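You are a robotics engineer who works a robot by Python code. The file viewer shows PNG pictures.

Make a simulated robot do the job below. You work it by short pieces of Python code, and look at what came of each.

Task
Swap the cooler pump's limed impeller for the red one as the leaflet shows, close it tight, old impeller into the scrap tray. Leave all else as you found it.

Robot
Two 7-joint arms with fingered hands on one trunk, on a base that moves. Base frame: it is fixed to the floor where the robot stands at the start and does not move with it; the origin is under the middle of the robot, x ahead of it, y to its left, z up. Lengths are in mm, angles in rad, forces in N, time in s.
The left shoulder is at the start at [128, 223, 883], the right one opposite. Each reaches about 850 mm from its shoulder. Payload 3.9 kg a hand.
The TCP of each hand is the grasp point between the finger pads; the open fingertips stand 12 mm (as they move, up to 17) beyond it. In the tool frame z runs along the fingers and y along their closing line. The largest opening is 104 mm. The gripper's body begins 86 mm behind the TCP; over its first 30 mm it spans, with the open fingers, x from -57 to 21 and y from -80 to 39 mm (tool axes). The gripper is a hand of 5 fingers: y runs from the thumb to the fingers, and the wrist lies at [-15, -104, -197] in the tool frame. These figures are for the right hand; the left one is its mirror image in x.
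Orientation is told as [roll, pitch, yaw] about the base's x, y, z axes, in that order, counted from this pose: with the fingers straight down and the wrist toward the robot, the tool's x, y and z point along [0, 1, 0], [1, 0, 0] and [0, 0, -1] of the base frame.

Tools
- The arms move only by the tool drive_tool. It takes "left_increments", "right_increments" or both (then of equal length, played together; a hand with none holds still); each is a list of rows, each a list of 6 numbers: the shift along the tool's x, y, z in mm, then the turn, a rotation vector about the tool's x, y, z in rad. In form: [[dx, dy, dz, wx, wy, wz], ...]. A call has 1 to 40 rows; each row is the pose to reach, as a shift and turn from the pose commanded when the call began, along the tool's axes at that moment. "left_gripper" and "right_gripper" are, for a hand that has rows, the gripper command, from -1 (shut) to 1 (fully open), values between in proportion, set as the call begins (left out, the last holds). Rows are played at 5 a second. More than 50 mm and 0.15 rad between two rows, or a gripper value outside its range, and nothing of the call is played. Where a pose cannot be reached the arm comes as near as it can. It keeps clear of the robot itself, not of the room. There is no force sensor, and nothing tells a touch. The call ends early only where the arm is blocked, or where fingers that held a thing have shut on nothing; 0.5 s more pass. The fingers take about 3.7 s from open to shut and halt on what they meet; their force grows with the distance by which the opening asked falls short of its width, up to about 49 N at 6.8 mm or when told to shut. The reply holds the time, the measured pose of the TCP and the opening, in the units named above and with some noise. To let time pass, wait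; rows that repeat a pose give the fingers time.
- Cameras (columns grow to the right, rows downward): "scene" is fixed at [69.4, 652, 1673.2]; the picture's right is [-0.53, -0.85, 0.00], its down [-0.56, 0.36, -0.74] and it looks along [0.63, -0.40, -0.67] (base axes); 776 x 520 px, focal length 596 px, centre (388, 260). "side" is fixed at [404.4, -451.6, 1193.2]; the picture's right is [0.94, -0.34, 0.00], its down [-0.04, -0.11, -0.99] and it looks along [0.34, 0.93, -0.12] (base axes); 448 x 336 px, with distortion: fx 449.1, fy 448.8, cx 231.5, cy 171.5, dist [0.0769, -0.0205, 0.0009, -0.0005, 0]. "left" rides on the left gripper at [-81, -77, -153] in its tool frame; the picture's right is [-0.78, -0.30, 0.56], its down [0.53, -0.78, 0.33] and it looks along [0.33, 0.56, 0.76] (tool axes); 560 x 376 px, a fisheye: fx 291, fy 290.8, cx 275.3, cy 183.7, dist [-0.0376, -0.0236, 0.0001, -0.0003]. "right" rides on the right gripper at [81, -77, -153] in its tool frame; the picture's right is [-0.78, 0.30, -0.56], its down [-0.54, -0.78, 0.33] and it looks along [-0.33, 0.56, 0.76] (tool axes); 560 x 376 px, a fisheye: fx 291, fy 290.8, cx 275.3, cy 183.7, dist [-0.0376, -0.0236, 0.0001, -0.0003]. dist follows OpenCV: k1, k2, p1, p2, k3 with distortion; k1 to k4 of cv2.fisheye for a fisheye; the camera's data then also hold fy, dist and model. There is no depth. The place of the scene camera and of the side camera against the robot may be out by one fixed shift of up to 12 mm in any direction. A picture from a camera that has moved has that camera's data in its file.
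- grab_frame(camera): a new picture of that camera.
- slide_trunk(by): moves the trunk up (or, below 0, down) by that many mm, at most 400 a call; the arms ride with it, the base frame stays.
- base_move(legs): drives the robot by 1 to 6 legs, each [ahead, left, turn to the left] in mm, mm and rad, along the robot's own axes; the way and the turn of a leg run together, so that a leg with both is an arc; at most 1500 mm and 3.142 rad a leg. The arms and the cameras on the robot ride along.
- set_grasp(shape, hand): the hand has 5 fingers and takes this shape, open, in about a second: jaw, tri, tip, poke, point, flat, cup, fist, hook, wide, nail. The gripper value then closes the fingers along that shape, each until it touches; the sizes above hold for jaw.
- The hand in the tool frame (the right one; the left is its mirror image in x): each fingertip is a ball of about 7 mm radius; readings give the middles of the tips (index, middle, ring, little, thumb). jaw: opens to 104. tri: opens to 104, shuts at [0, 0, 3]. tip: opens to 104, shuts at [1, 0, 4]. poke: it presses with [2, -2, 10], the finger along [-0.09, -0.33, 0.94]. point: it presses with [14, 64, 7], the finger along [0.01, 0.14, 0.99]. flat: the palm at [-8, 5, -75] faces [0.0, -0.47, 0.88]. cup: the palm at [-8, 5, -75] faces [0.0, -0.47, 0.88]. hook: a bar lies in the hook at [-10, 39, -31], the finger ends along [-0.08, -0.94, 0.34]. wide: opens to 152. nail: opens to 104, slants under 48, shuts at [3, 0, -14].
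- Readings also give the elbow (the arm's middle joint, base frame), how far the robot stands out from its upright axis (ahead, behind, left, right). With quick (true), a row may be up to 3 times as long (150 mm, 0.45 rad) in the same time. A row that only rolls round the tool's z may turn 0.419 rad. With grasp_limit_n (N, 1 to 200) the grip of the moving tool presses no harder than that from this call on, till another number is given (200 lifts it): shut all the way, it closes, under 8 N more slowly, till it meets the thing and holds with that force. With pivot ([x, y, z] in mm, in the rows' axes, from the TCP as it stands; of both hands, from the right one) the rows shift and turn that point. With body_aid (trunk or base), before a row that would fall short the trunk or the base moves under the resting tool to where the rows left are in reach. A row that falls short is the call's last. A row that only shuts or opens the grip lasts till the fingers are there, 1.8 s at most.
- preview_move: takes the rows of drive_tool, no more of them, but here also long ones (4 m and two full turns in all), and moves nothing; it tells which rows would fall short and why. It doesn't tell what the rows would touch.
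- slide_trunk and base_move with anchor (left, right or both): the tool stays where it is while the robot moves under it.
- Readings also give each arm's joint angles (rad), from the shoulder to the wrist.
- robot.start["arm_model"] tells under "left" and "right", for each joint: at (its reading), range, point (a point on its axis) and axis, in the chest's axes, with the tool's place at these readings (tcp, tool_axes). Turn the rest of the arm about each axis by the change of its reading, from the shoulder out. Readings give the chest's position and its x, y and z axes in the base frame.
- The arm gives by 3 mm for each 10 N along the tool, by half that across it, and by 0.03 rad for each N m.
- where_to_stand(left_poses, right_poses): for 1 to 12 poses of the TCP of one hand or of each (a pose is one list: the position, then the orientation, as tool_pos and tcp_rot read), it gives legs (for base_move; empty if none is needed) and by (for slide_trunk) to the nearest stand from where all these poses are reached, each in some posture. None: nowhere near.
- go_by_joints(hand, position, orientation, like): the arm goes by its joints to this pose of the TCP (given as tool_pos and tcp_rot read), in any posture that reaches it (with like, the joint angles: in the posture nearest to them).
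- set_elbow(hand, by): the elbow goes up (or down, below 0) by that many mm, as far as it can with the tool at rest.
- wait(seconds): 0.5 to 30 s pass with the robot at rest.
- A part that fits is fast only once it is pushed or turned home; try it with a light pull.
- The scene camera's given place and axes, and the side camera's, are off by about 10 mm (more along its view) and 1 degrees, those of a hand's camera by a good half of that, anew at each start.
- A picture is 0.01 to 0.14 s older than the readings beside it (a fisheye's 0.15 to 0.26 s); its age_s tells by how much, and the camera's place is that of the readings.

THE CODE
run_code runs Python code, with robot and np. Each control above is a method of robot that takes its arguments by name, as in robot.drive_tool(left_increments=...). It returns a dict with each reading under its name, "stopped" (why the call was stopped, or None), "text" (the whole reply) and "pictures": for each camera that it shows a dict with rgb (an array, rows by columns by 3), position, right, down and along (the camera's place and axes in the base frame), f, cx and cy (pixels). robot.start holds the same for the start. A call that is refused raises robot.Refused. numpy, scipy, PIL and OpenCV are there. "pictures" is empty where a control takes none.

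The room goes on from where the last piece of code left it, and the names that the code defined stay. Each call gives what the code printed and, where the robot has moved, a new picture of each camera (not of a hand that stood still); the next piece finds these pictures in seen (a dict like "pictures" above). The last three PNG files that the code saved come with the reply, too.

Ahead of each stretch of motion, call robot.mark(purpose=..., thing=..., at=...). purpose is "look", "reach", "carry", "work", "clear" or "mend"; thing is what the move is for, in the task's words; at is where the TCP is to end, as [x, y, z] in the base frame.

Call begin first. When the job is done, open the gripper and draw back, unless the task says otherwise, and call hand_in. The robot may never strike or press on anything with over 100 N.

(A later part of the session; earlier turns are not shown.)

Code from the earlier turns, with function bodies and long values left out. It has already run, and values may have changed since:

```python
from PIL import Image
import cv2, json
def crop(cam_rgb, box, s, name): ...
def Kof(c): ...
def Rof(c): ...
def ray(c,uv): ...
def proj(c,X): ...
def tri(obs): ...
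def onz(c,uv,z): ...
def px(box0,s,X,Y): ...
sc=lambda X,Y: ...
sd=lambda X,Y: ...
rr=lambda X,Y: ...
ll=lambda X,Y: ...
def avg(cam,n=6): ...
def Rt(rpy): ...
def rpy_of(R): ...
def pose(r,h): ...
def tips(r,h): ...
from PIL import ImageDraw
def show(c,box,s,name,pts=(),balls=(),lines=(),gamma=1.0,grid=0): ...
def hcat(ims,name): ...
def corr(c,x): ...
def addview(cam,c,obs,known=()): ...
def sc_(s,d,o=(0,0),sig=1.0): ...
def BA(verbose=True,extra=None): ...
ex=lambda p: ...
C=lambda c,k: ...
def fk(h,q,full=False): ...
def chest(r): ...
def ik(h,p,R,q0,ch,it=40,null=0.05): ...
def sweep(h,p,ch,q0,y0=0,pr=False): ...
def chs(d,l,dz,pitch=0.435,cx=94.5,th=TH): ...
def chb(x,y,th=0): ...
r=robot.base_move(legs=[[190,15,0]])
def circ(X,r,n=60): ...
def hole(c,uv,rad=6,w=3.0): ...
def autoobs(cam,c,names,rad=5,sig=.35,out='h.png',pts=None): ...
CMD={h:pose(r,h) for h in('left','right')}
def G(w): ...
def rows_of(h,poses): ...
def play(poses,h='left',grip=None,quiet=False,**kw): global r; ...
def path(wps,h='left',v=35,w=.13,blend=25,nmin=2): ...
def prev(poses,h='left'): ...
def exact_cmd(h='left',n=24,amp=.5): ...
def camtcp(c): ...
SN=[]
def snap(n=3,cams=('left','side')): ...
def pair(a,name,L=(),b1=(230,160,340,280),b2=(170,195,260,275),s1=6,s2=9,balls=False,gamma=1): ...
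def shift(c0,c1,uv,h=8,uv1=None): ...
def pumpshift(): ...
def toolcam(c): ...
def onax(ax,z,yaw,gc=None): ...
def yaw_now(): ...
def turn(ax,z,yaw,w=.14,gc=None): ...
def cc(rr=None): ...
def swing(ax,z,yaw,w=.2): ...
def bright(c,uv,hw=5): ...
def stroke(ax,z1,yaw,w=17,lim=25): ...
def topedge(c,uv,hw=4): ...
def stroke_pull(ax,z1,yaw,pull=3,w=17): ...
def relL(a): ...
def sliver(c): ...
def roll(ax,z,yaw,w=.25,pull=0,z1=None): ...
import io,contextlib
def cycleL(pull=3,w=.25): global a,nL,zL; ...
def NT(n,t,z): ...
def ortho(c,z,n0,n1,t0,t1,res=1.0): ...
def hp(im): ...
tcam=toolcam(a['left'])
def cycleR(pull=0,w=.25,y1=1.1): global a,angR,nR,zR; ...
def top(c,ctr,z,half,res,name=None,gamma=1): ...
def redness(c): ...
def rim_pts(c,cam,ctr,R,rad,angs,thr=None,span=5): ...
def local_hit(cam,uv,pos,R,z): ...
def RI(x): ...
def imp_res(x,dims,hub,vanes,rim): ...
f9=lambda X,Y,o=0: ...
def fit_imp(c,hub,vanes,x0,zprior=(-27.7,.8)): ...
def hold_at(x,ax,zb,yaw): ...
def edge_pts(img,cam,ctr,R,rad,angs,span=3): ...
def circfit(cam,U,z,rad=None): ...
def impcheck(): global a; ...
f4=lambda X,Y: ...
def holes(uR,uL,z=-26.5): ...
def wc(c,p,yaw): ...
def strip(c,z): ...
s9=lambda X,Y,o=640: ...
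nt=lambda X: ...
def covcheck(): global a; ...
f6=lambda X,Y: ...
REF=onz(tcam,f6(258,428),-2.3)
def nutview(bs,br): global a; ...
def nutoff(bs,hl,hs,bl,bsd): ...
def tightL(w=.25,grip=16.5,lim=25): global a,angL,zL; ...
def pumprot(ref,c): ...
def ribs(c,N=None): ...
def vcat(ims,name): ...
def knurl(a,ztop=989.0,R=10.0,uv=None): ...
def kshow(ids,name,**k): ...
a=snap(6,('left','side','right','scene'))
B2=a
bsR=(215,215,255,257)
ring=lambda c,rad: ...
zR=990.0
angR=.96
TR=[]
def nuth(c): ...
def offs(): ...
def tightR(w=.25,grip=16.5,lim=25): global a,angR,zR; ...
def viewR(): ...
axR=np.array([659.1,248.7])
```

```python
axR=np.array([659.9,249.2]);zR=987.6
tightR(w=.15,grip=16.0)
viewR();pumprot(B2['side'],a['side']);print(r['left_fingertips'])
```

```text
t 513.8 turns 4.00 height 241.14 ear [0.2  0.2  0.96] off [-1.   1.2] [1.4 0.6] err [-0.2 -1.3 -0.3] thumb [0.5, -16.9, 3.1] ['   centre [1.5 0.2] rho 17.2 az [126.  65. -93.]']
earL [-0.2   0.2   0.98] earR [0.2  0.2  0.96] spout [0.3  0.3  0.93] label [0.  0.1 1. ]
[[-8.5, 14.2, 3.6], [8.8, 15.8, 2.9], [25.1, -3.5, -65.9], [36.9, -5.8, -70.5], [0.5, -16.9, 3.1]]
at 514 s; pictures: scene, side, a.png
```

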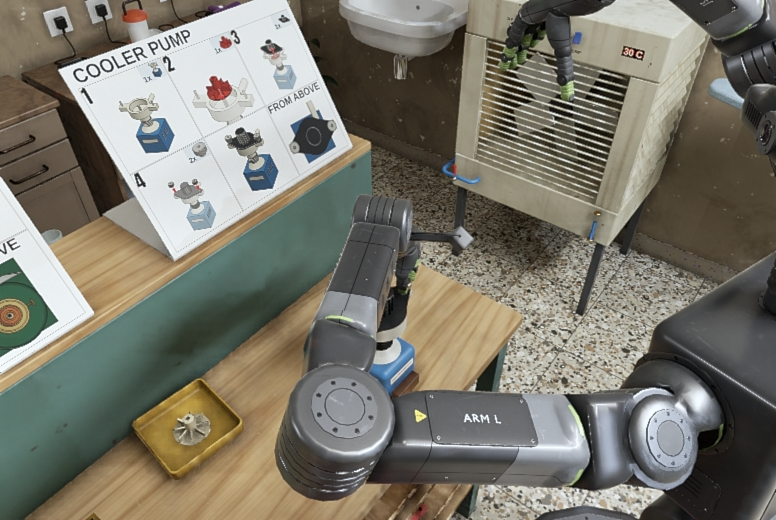

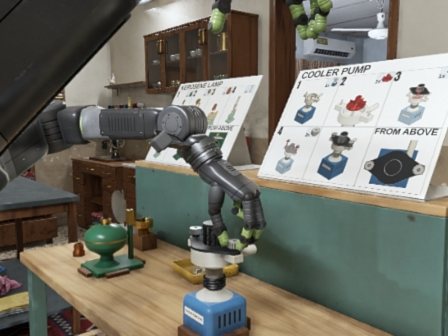

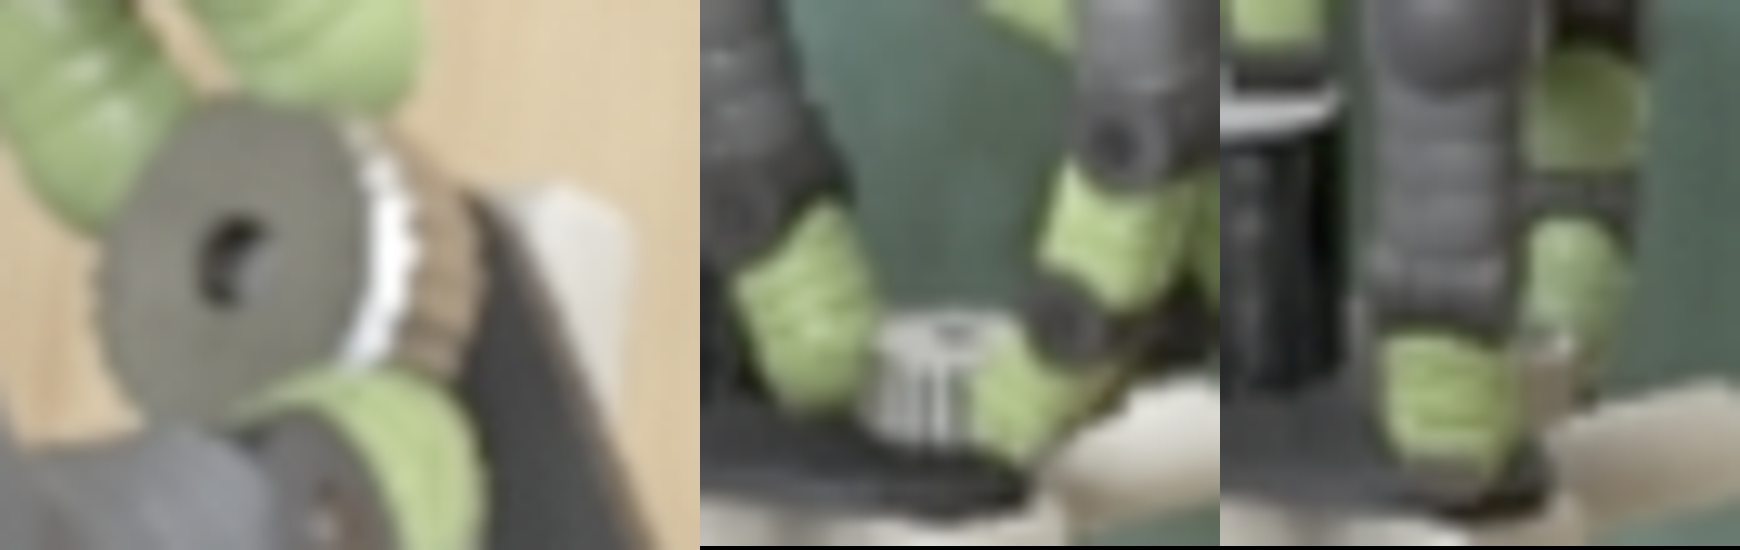

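```python
play([CMD['left']]+roll(axR,987.5,1.1,.25),grip=G(34),quiet=True);print(offs())
play([CMD['left']]+turn(axR,987.2,0.1),grip=G(14.5),grasp_limit_n=30);cc();angR+=1.0
a=snap(8);a['so']=a['side'];viewR();pumprot(B2['side'],a['side'])
print(len(SN)-1)
```

```text
t 520.8 pos [659.4 248.3 987.3] rot [0.001, 0.001, 1.101] err [-1.1  0.2 -0.2] [-0.     0.001  0.001] open 34.8 
(array([-1.6,  0.7]), array([ 1.7, -0.1]))
t 524.0 pos [658.2 247.7 988.3] rot [0.0, 0.001, 0.105] err [-1.1 -0.4  1.1] [-0.     0.001  0.005] open 16.9 
   tips [-8.8, 14.4, 4.0] [8.0, 16.6, 4.4] [-0.4, -14.3, 2.4] q [-0.667, 2.169, 0.984, 2.173, 1.339, -1.203, 1.312]
   centre [1.4 1.8] rho 16.2 az [129.  66. -96.]
snap 119 camtcp [658.08 246.78 987.05] minus cmd [-1.22 -1.36 -0.15] [1.9 1.6 4.5]
earL [-0.2   0.1   0.97] earR [ 0.4  -0.1   0.93] spout [0.6  0.1  0.81] label [0.  0.1 1. ]
119
at 524 s; pictures: scene, left, side, a.png
```

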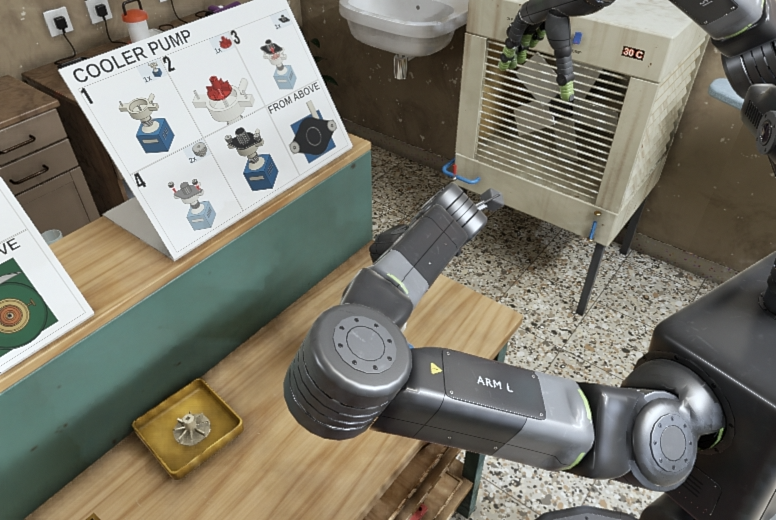

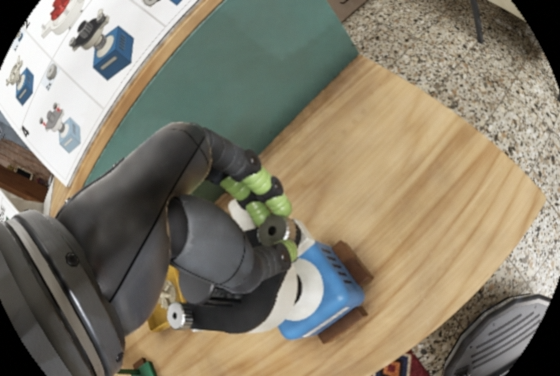

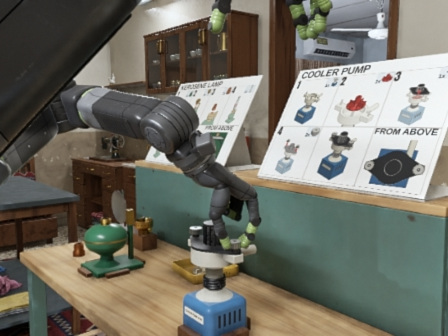

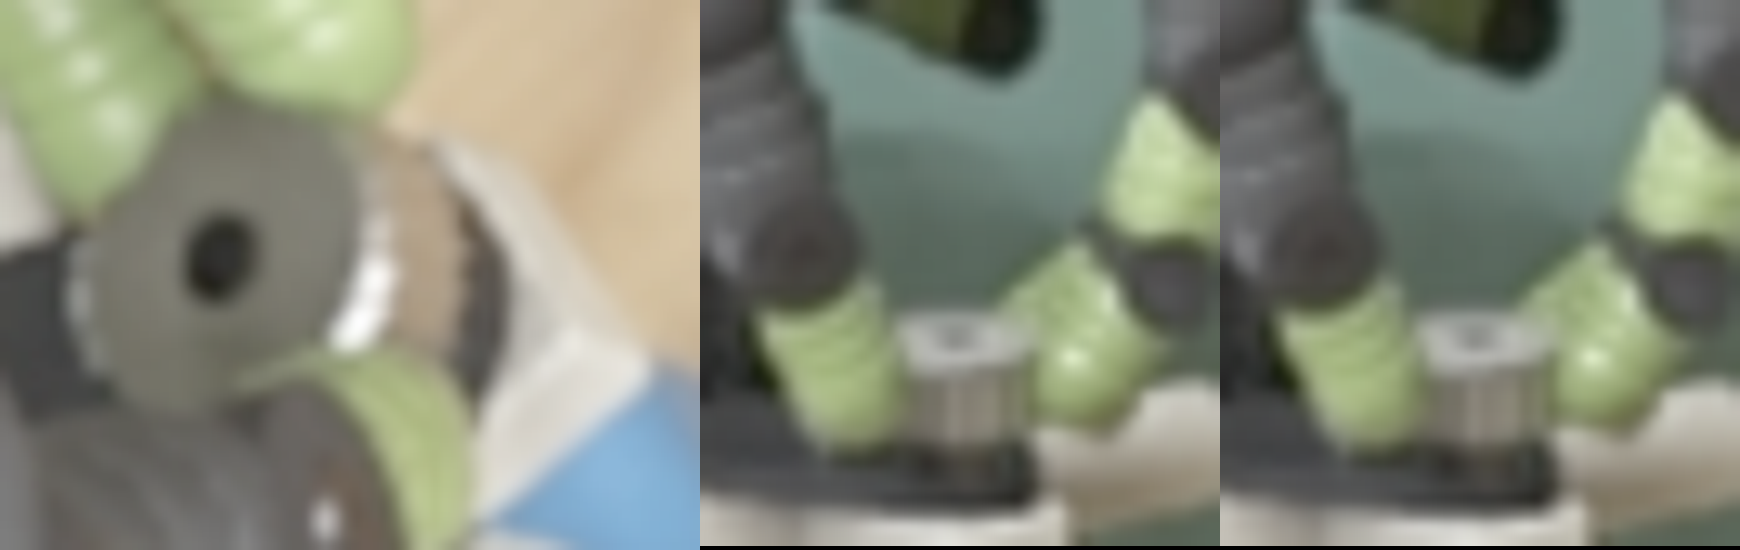

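```python
play(turn(axR,987.2,-0.76));cc();angR+=.86
a=snap(8);a['so']=SN[29]['side'];viewR();pumprot(B2['side'],a['side'])
print(angR/6.283,nuth(a['side']))
kshow([28,118,119,120],'b.png',R=12.3)
```

```text
t 526.1 pos [657.6 248.4 987.8] rot [-0.002, 0.0, -0.753] err [-1.1 -0.6  0.6] [-0.001  0.001  0.007] open 16.8 
   tips [-9.1, 13.3, 4.3] [9.2, 16.2, 3.7] [-3.5, -14.9, 1.0] q [-0.764, 2.009, 1.054, 1.984, 1.852, -0.927, 0.031]
   centre [2.2 0.9] rho 16.8 az [ 132.   66. -110.]
snap 120 camtcp [656.62 246.56 986.8 ] minus cmd [-2.08 -2.39 -0.4 ] [-1.   1.6  7.6]
earL [0.1  0.1  0.97] earR [ 0.7 -0.2  0.9] spout [0.6  0.3  0.89] label [0.4  0.1  0.99]
4.2973102021327385 241.04
28 [655.  244.6 989. ] 112.0
118 [660.4 245.6 989. ] 110.0
119 [660.4 248.2 989. ] 160.0
120 [659.7 246.5 989. ] 111.0
at 526 s; pictures: scene, left, side, a.png, b.png
```

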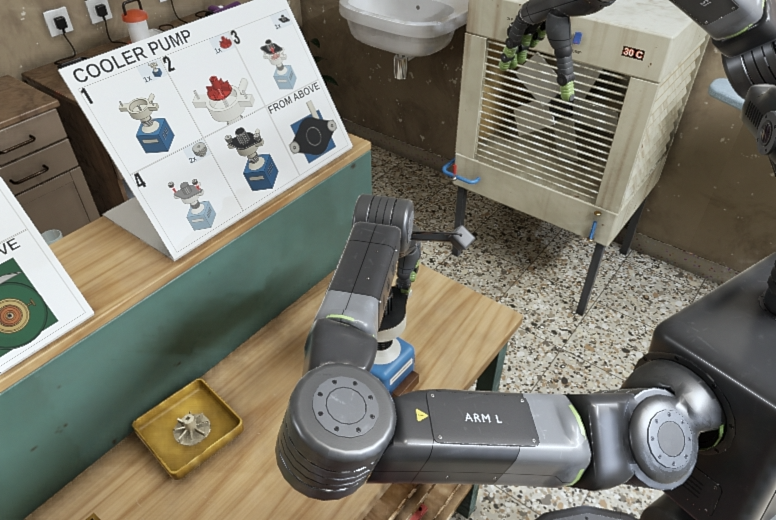

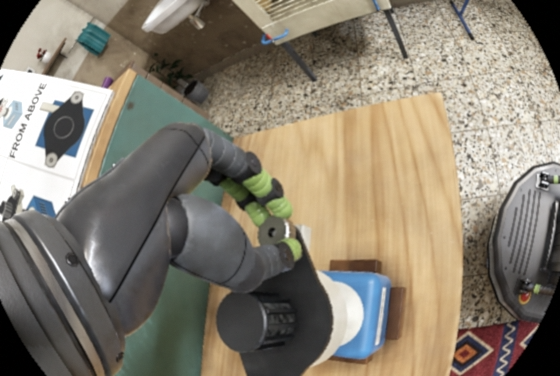

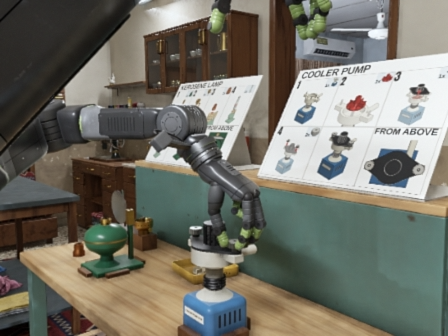

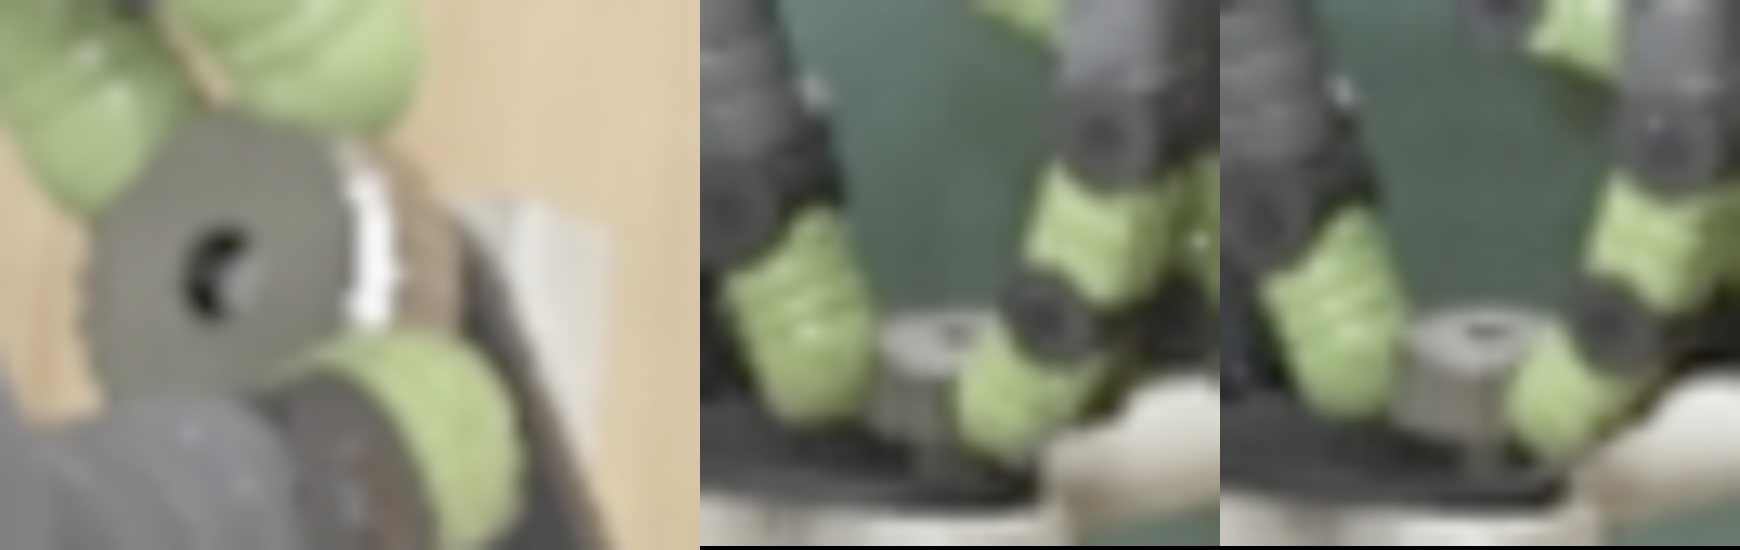

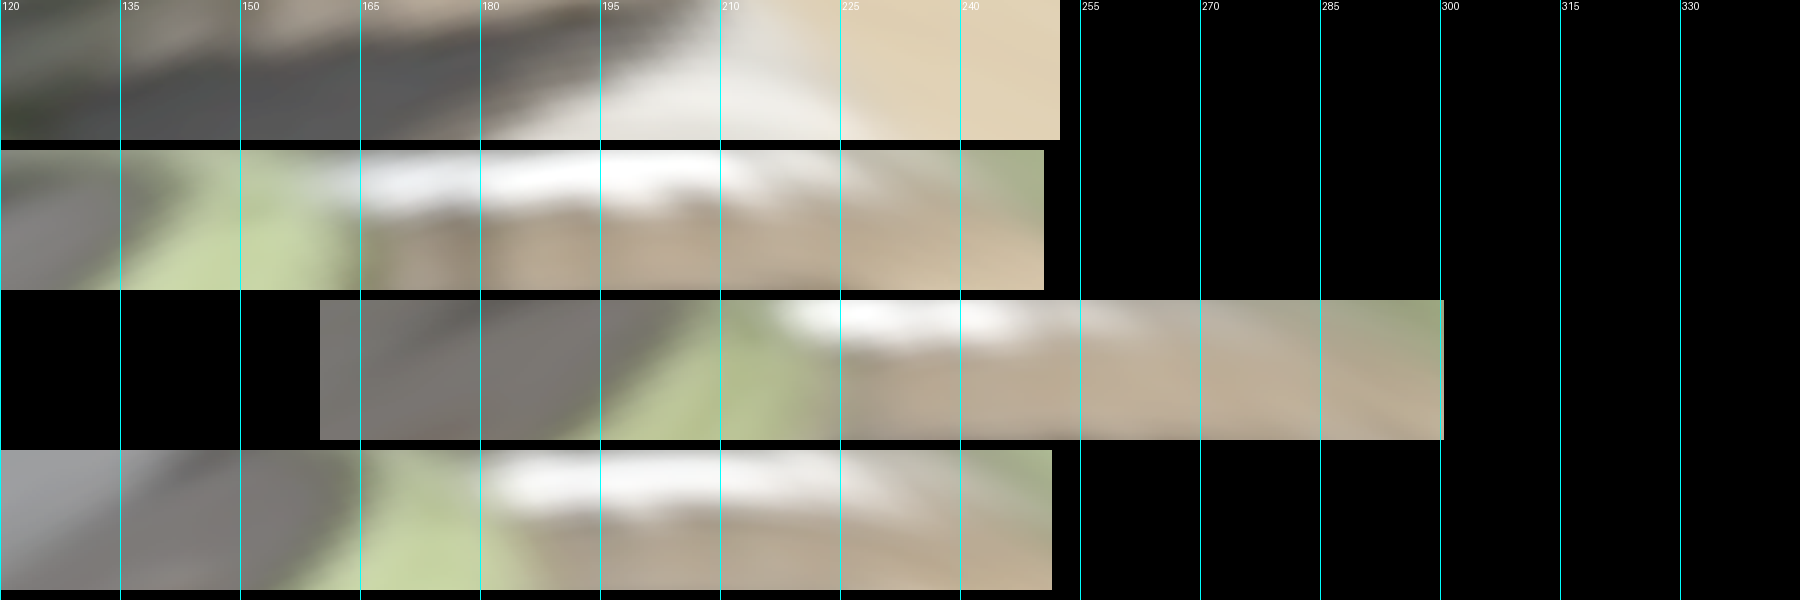

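```python
play([CMD['left']],grip=G(34),quiet=True)
o1=snap(10);print(offs())
axR2=np.array([660.2,249.4])
play(roll(axR2,987.4,-0.15,.25),quiet=True);print(offs())
play([CMD['left']]+turn(axR2,987.2,-0.76),grip=G(14),grasp_limit_n=32);cc()
a=snap(8);a['so']=o1['side'];viewR();pumprot(B2['side'],a['side'])
```

```text
t 527.6 pos [658.6 248.  986.6] rot [-0.002, 0.001, -0.756] err [-0.1 -1.  -0.6] [-0.001  0.002  0.004] open 34.8 
snap 121 camtcp [657.7  245.43 987.56] minus cmd [-1.01 -3.52  0.36] [-0.8  2.   1.7]
(array([2. , 1.7]), array([2.6, 0.3]))
t 529.2 pos [658.8 247.9 986.6] rot [0.0, 0.0, -0.148] err [-0.6 -0.6 -0.8] [0.    0.    0.002] open 35.3 
(array([0.6, 2.1]), array([2.2, 0.2]))
t 531.8 pos [658.3 248.3 986.1] rot [-0.003, -0.003, -0.757] err [-0.7 -0.9 -1.1] [-0.004 -0.     0.003] open 17.2 
   tips [-8.7, 13.8, 2.8] [9.8, 17.3, 3.4] [-7.8, -12.1, 2.6] q [-0.768, 2.005, 1.056, 1.983, 1.852, -0.923, 0.023]
   centre [3.3 1.2] rho 17.3 az [ 134.   68. -130.]
snap 122 camtcp [658.24 247.24 985.79] minus cmd [-0.77 -1.91 -1.41] [-1.9 -0.9  2.4]
earL [-0.1   0.2   0.96] earR [ 1.4  -0.3   0.87] spout [0.6  0.1  0.91] label [0.7  0.2  0.99]
at 532 s; pictures: scene, side, a.png
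```

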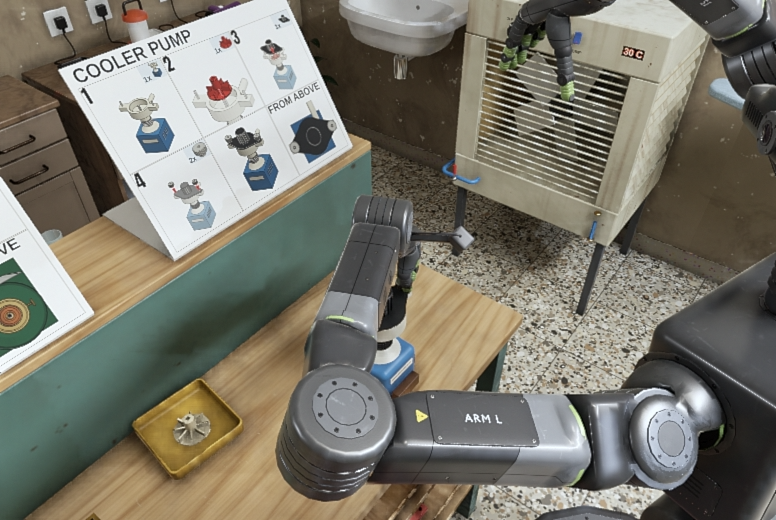

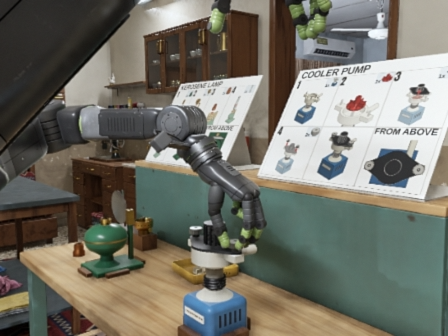

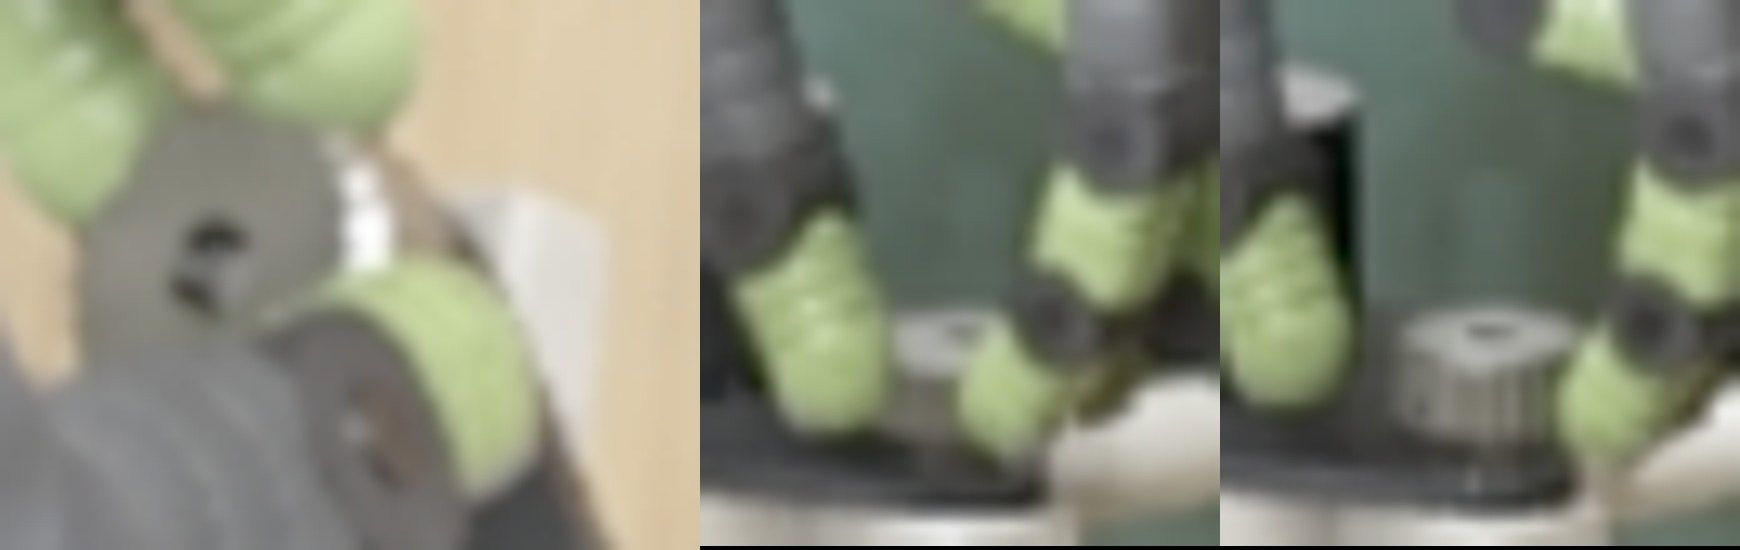

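```python
robot.mark(purpose='clear',thing='right cover nut',at=[659.0,249.2,1040])
play([CMD['left']],grip=G(34),grasp_limit_n=25)
o2=snap(10);print(offs());pumprot(B2['side'],o2['side']);pumprot(SN[28]['side'],o2['side'])
hcat([show(s['left'],(250,208,304,260),11,None,gamma=.8) for s in (SN[28],o1,o2)],'a.png')
hcat([show(s['side'],(220,228,252,264),18,None,gamma=.7) for s in (SN[28],o1,o2)],'b.png')
print('nut vs first',shift(SN[28]['side'],o1['side'],(235,240),4),shift(SN[28]['side'],o2['side'],(235,240),4),'ear',shift(SN[28]['side'],o1['side'],(234,256),4),shift(SN[28]['side'],o2['side'],(234,256),4))
```

```text
t 533.4 pos [658.7 247.7 987.1] rot [-0.003, -0.001, -0.758] err [-0.3 -1.5 -0.1] [-0.003  0.001  0.002] open 34.3 
   tips [-8.3, 23.1, 3.8] [8.7, 24.3, 4.2] [-1.0, -25.9, 3.3] q [-0.77, 2.007, 1.058, 1.981, 1.855, -0.925, 0.017]
snap 123 camtcp [659.42 247.88 986.18] minus cmd [ 0.41 -1.28 -1.02] [-1.6  0.1 -1.2]
(array([1.7, 1.3]), array([2.1, 0.3]))
earL [-0.1   0.2   0.96] earR [ 1.1  -0.1   0.92] spout [1.9  1.5  0.71] label [0.7  0.2  0.99]
earL [-0.1   0.1   0.93] earR [-0.1   0.1   0.98] spout [-0.2   0.2   0.93] label [-0.2  0.   1. ]
nut vs first [ 0.2  -0.1   0.99] [-0.1   0.    0.98] ear [0.4 0.  1. ] [-0.5  0.   1. ]
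at 533 s; pictures: scene, left, side, a.png, b.png
```

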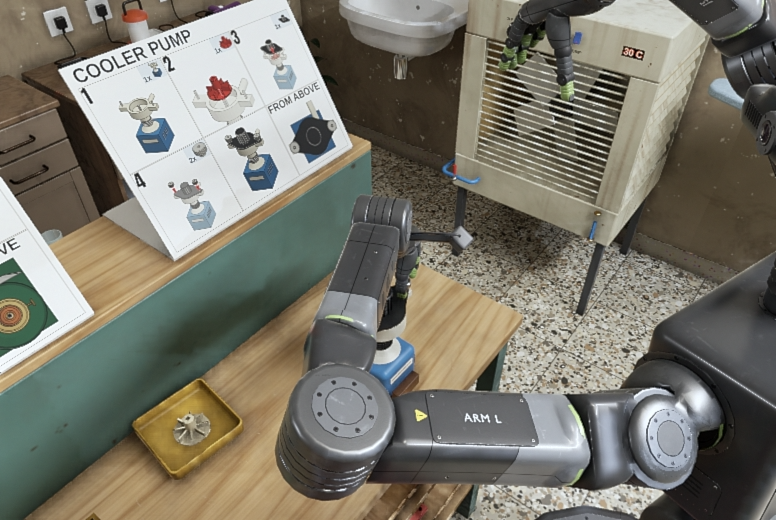

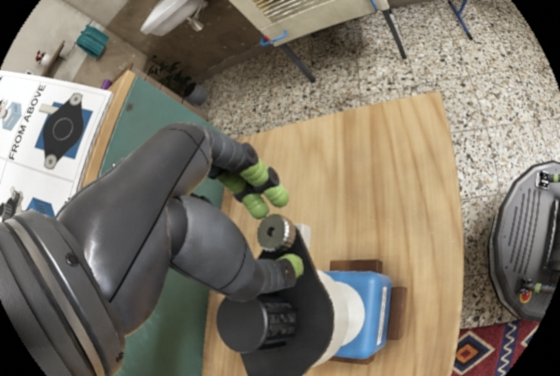

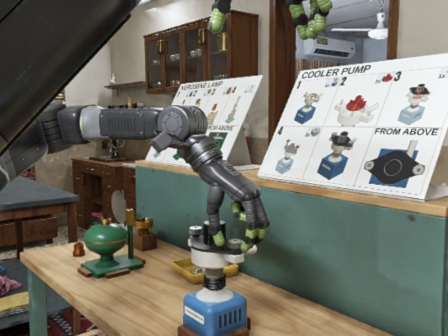

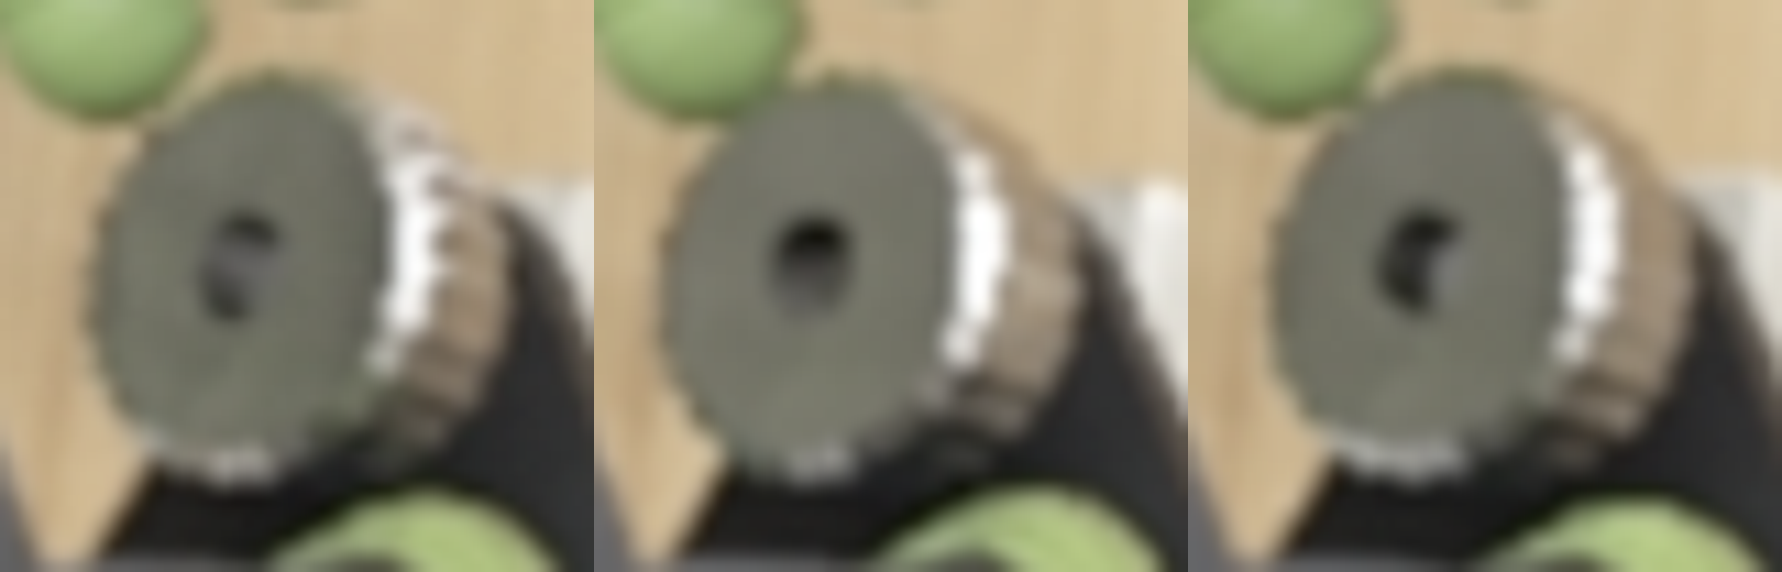

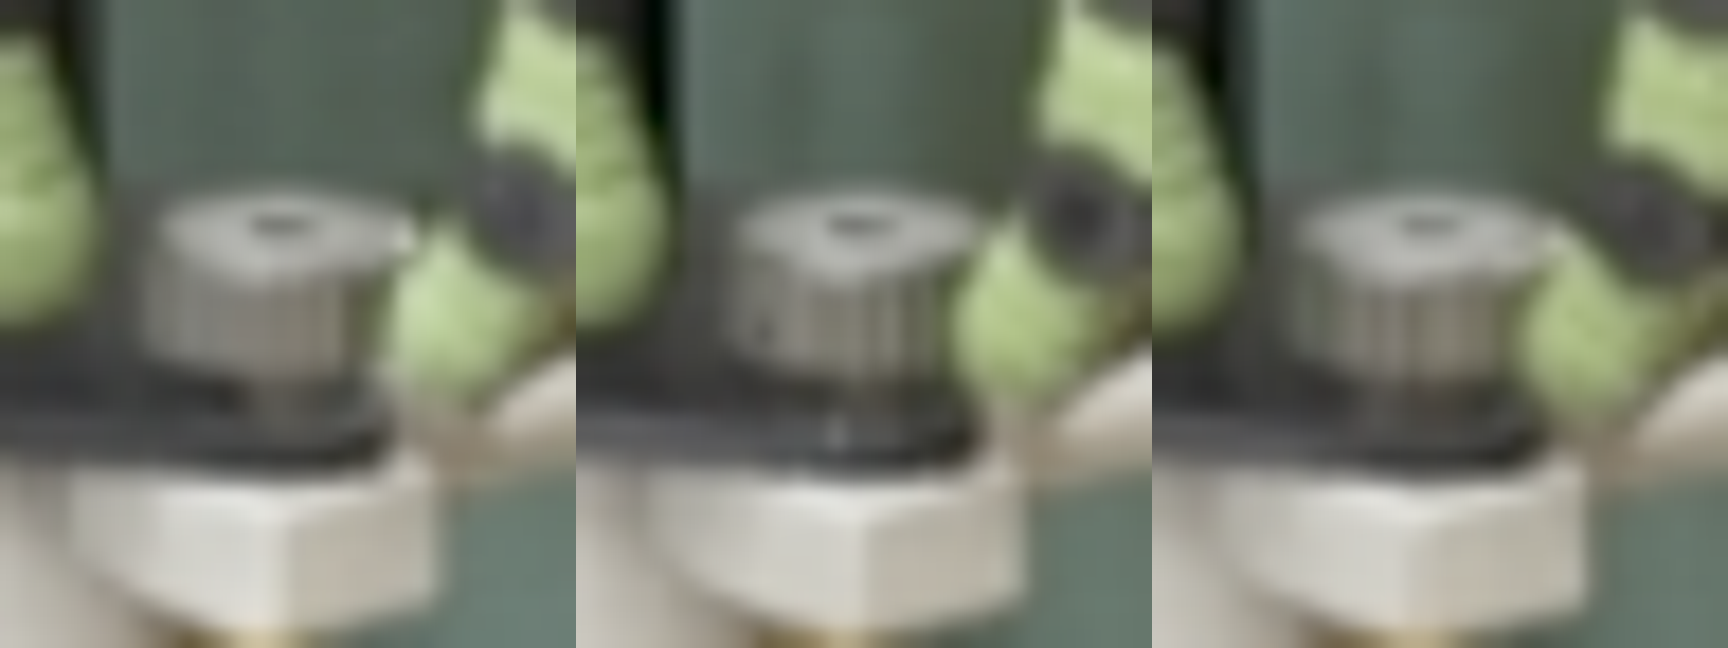

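```python
def ecc(c0,c1,box,mask=None,s=6):
    f=lambda c:cv2.resize(np.minimum(c['rgb'].astype(np.float32),170)[box[1]:box[3],box[0]:box[2],0],None,fx=s,fy=s,interpolation=cv2.INTER_CUBIC)
    W=np.eye(2,3,dtype=np.float32);v,W=cv2.findTransformECC(f(c0),f(c1),W,cv2.MOTION_TRANSLATION,(3,200,1e-7),mask,5)
    return np.r_[W[:,2]/s,v].round(2)
for i in (120,121,122,123):
    print(i,'nut top',ecc(SN[28]['side'],SN[i]['side'],(230,236,239,243)),'ear',ecc(SN[28]['side'],SN[i]['side'],(226,251,241,259)))
print([SN[i]['r']['left_fingertips'][4] for i in (0,1,2)])
def ecen(a,uv0):
    # centre of the nut's top face from its grey area
    box=(int(uv0[0])-24,int(uv0[1])-26,int(uv0[0])+24,int(uv0[1])+26);s=8
    im=cv2.resize(a['left']['rgb'][box[1]:box[3],box[0]:box[2]].astype(np.float32),None,fx=s,fy=s,interpolation=cv2.INTER_CUBIC)
    return box,im
ref=SN[121];u0=px((250,208),11,812-594,268)
rows=[]
W=Image.new('RGB',(1400,150*5));d=ImageDraw.Draw(W)
for j,i in enumerate((28,120,121,122,123)):
    m=np.full((52*6,28*6),255,np.uint8);cv2.circle(m,(int((u0[0]-254)*6),int((u0[1]-206)*6)),45,0,-1);m[:9*6]=0;m[40*6:]=0
    dd=ecc(ref['left'],SN[i]['left'],(254,206,282,258),m) if i in(28,121,123) else np.r_[ {120:px((250,205),10,220,275),122:px((250,205),10,210,265)}[i]-u0,0]
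    c=C(SN[i]['left'],'left');X=onz(c,u0+dd[:2],988.)
    az=np.arange(120,260.01,.5);zs=np.linspace(989,975,45)
    Pp=np.array([[X[0]+12.3*np.cos(np.radians(t)),X[1]+12.3*np.sin(np.radians(t)),z] for z in zs for t in az])
    U=proj(c,Pp).reshape(len(zs),len(az),2).astype(np.float32)
    im=cv2.remap(SN[i]['left']['rgb'],U[...,0],U[...,1],cv2.INTER_CUBIC)
    g=im[16:36].astype(float).mean((0,2));g=g-cv2.blur(g[None],(30,1))[0];sel=(az>=(150 if i in(28,121,123) else 195))&(az<225)
    z=(g[sel]*np.exp(2j*np.pi*az[sel]/15)).mean();print(i,dd,'dark phase',round((np.angle(-z)/2/np.pi*15)%15,1),'amp',round(abs(z),2))
    W.paste(Image.fromarray((255*(im/255.)**.7).astype(np.uint8)).resize((1400,140),Image.BICUBIC),(0,150*j))
for t in range(120,260,15): d.line([(t-120)*10,0,(t-120)*10,W.height],fill=(0,255,255))
W.save('a.png')
```

```text
120 nut top [-0.95  0.21  0.97] ear [-0.24 -0.02  0.99]
121 nut top [ 0.37 -0.07  0.99] ear [ 0.27 -0.05  0.99]
122 nut top [-0.55  0.18  0.97] ear [ 0.57 -0.04  0.99]
123 nut top [-0.09  0.04  0.99] ear [0.35 0.01 1.  ]
[[0.1, -29.0, 3.0], [-8.9, -11.6, 1.9], [4.3, -13.5, 1.2]]
28 [2.   0.3  0.92] dark phase 1.7 amp 3.53
Traceback (most recent call last):
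  File "code111", line 18, in <module>
    dd=ecc(ref['left'],SN[i]['left'],(254,206,282,258),m) if i in(28,121,123) else np.r_[ {120:px((250,205),10,220,275),122:px((250,205),10,210,265)}[i]-u0,0]
                                                                                          ~~~~~~~~~~~~~~~~~~~~~~~~~~~~~~~~~~~~~~~~~~~~~~~~~~~~~~~~~~~~~~^~~
TypeError: unsupported operand type(s) for -: 'tuple' and 'tuple'
at 533 s; pictures: none, as the robot has not moved
```

```python
u0=np.array(u0)
W=Image.new('RGB',(1400,150*5));d=ImageDraw.Draw(W)
for j,i in enumerate((28,120,121,122,123)):
    m=np.full((52*6,28*6),255,np.uint8);cv2.circle(m,(int((u0[0]-254)*6),int((u0[1]-206)*6)),45,0,-1);m[:9*6]=0;m[40*6:]=0
    dd=ecc(ref['left'],SN[i]['left'],(254,206,282,258),m) if i in(28,121,123) else np.r_[np.array({120:px((250,205),10,220,275),122:px((250,205),10,210,265)}[i])-u0,0]
    c=C(SN[i]['left'],'left');X=onz(c,u0+dd[:2],988.)
    az=np.arange(120,260.01,.5);zs=np.linspace(989,975,45)
    Pp=np.array([[X[0]+12.3*np.cos(np.radians(t)),X[1]+12.3*np.sin(np.radians(t)),z] for z in zs for t in az])
    U=proj(c,Pp).reshape(len(zs),len(az),2).astype(np.float32)
    im=cv2.remap(SN[i]['left']['rgb'],U[...,0],U[...,1],cv2.INTER_CUBIC)
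    g=im[16:36].astype(float).mean((0,2));g=g-cv2.blur(g[None],(30,1))[0];sel=(az>=(150 if i in(28,121,123) else 195))&(az<225)
    z=(g[sel]*np.exp(2j*np.pi*az[sel]/15)).mean();print(i,dd,'dark phase',round((np.angle(-z)/2/np.pi*15)%15,1),'amp',round(abs(z),2))
    W.paste(Image.fromarray((255*(im/255.)**.7).astype(np.uint8)).resize((1400,140),Image.BICUBIC),(0,150*j))
for t in range(120,260,15): d.line([(t-120)*10,0,(t-120)*10,W.height],fill=(0,255,255))
W.save('a.png')
```

```text
28 [2.   0.3  0.92] dark phase 1.7 amp 3.53
120 [2.182 0.136 0.   ] dark phase 0.6 amp 1.52
121 [-0. -0.  1.] dark phase 1.6 amp 2.03
122 [ 1.182 -0.864  0.   ] dark phase 0.5 amp 2.15
123 [1.46 0.03 0.94] dark phase 3.2 amp 2.94
at 533 s; pictures: a.png
```

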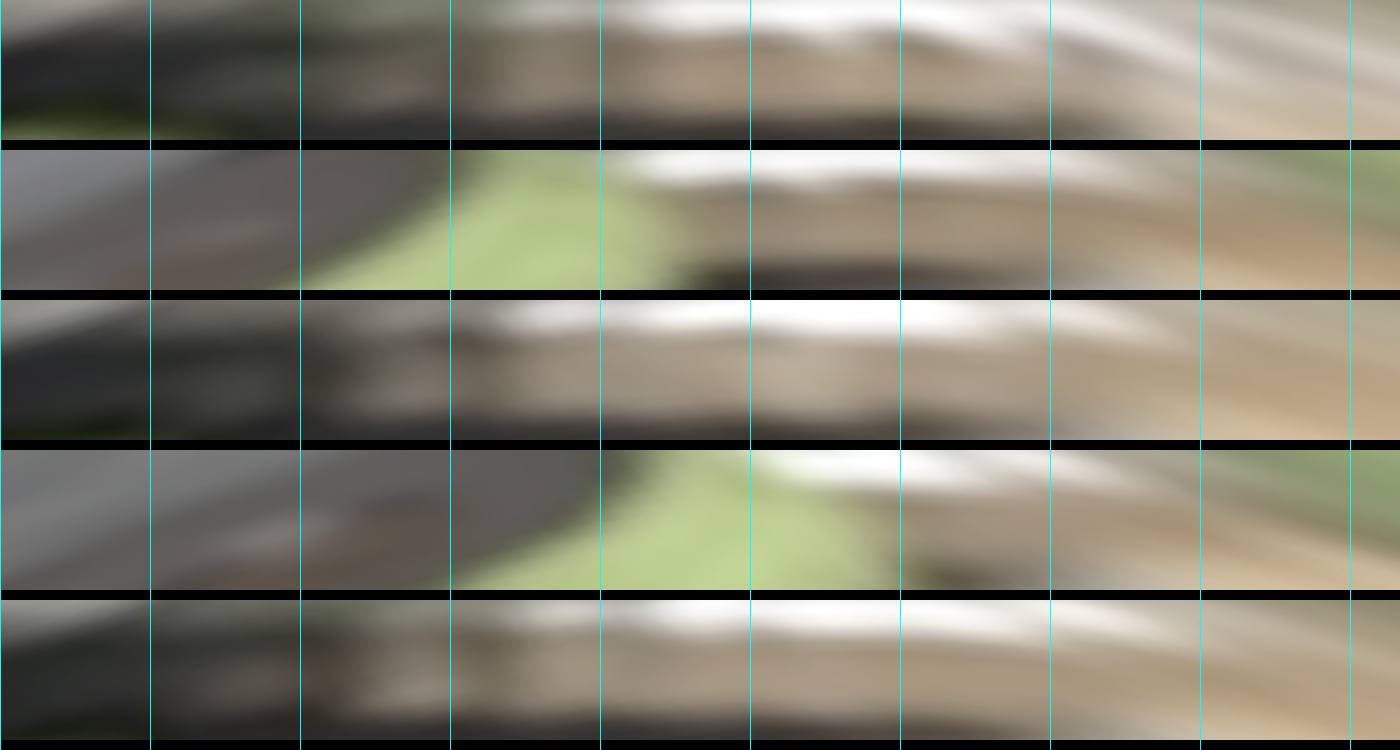

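```python
axR3=np.array([661.2,249.6])
robot.mark(purpose='work',thing='right cover nut',at=[661.2,249.6,987.2])
play(roll(axR3,987.4,-0.31,.25),quiet=True);print(offs())
o3=snap(10)
play([CMD['left']]+turn(axR3,987.2,-0.76),grip=G(14.5),grasp_limit_n=30);cc()
g4=snap(10)
robot.mark(purpose='clear',thing='right cover nut',at=[660.0,249.4,1040])
play([CMD['left']],grip=G(34),grasp_limit_n=25,quiet=True)
o4=snap(10);print(offs())
def phases(ids,name,refi=121):
    W=Image.new('RGB',(1700,150*len(ids)));d=ImageDraw.Draw(W)
    for j,i in enumerate(ids):
        m=np.full((52*6,28*6),255,np.uint8);cv2.circle(m,(int((u0[0]-254)*6),int((u0[1]-206)*6)),45,0,-1);m[:9*6]=0;m[40*6:]=0
        dd=ecc(SN[refi]['left'],SN[i]['left'],(254,206,282,258),m)
        c=C(SN[i]['left'],'left');X=onz(c,u0+dd[:2],988.);v=c['position']-X;az0=np.degrees(np.arctan2(v[1],v[0]))%360
        az=np.arange(120,290.01,.5);zs=np.linspace(989,975,45)
        Pp=np.array([[X[0]+12.3*np.cos(np.radians(t)),X[1]+12.3*np.sin(np.radians(t)),z] for z in zs for t in az])
        U=proj(c,Pp).reshape(len(zs),len(az),2).astype(np.float32)
        im=cv2.remap(SN[i]['left']['rgb'],U[...,0],U[...,1],cv2.INTER_CUBIC)
        g=im[16:36].astype(float).mean((0,2));g=g-cv2.blur(g[None],(30,1))[0];sel=(az>=az0-30)&(az<az0+45)
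        z=(g[sel]*np.exp(2j*np.pi*az[sel]/15)).mean();print(i,dd,'dark phase',round((np.angle(-z)/2/np.pi*15)%15,1),'amp',round(abs(z),2))
        W.paste(Image.fromarray((255*(im/255.)**.7).astype(np.uint8)).resize((1700,140),Image.BICUBIC),(0,150*j))
    for t in range(120,290,15): d.line([(t-120)*10,0,(t-120)*10,W.height],fill=(0,255,255))
    W.save(name)
phases([121,123,124,126],'a.png')
hcat([show(s['left'],(250,208,304,260),11,None,gamma=.8) for s in (o2,g4,o4)],'b.png')
```

```text
t 534.6 pos [659.7 248.3 989.1] rot [0.004, -0.002, -0.309] err [-0.5 -0.6  1.7] [ 0.003 -0.003  0.001] open 34.3 
(array([-1. , -1.3]), array([-1.5, -0.5]))
snap 124 camtcp [658.64 247.41 986.89] minus cmd [-1.59 -1.45 -0.51] [ 6.3 -0.6 -1.9]
t 537.0 pos [659.1 248.2 987.9] rot [0.005, -0.002, -0.757] err [-0.9 -1.2  0.7] [ 0.002 -0.005  0.003] open 16.7 
   tips [-8.0, 12.9, 2.7] [10.2, 15.3, 3.2] [-5.4, -13.6, 1.6] q [-0.757, 2.014, 1.042, 1.983, 1.852, -0.92, 0.023]
   centre [2.9 0.6] rho 16.4 az [ 131.   64. -120.]
snap 125 camtcp [657.98 247.3  987.58] minus cmd [-2.02 -2.06  0.38] [ 3.2 -5.1  0.5]
t 538.5 pos [659.9 247.7 988.5] rot [0.003, 0.0, -0.76] err [-0.1 -1.7  1.3] [ 0.002 -0.002  0.   ] open 36.1 
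snap 126 camtcp [659.08 246.05 987.87] minus cmd [-0.92 -3.31  0.67] [ 3.8 -4.9 -1.7]
(array([0. , 0.6]), array([ 0.5, -0.4]))
121 [-0. -0.  1.] dark phase 1.7 amp 1.93
123 [1.46 0.03 0.94] dark phase 3.3 amp 2.89
124 [ 3.53 -0.91  0.55] dark phase 0.5 amp 1.38
126 [2.56 0.4  0.88] dark phase 1.4 amp 2.32
at 539 s; pictures: scene, side, a.png, b.png
```

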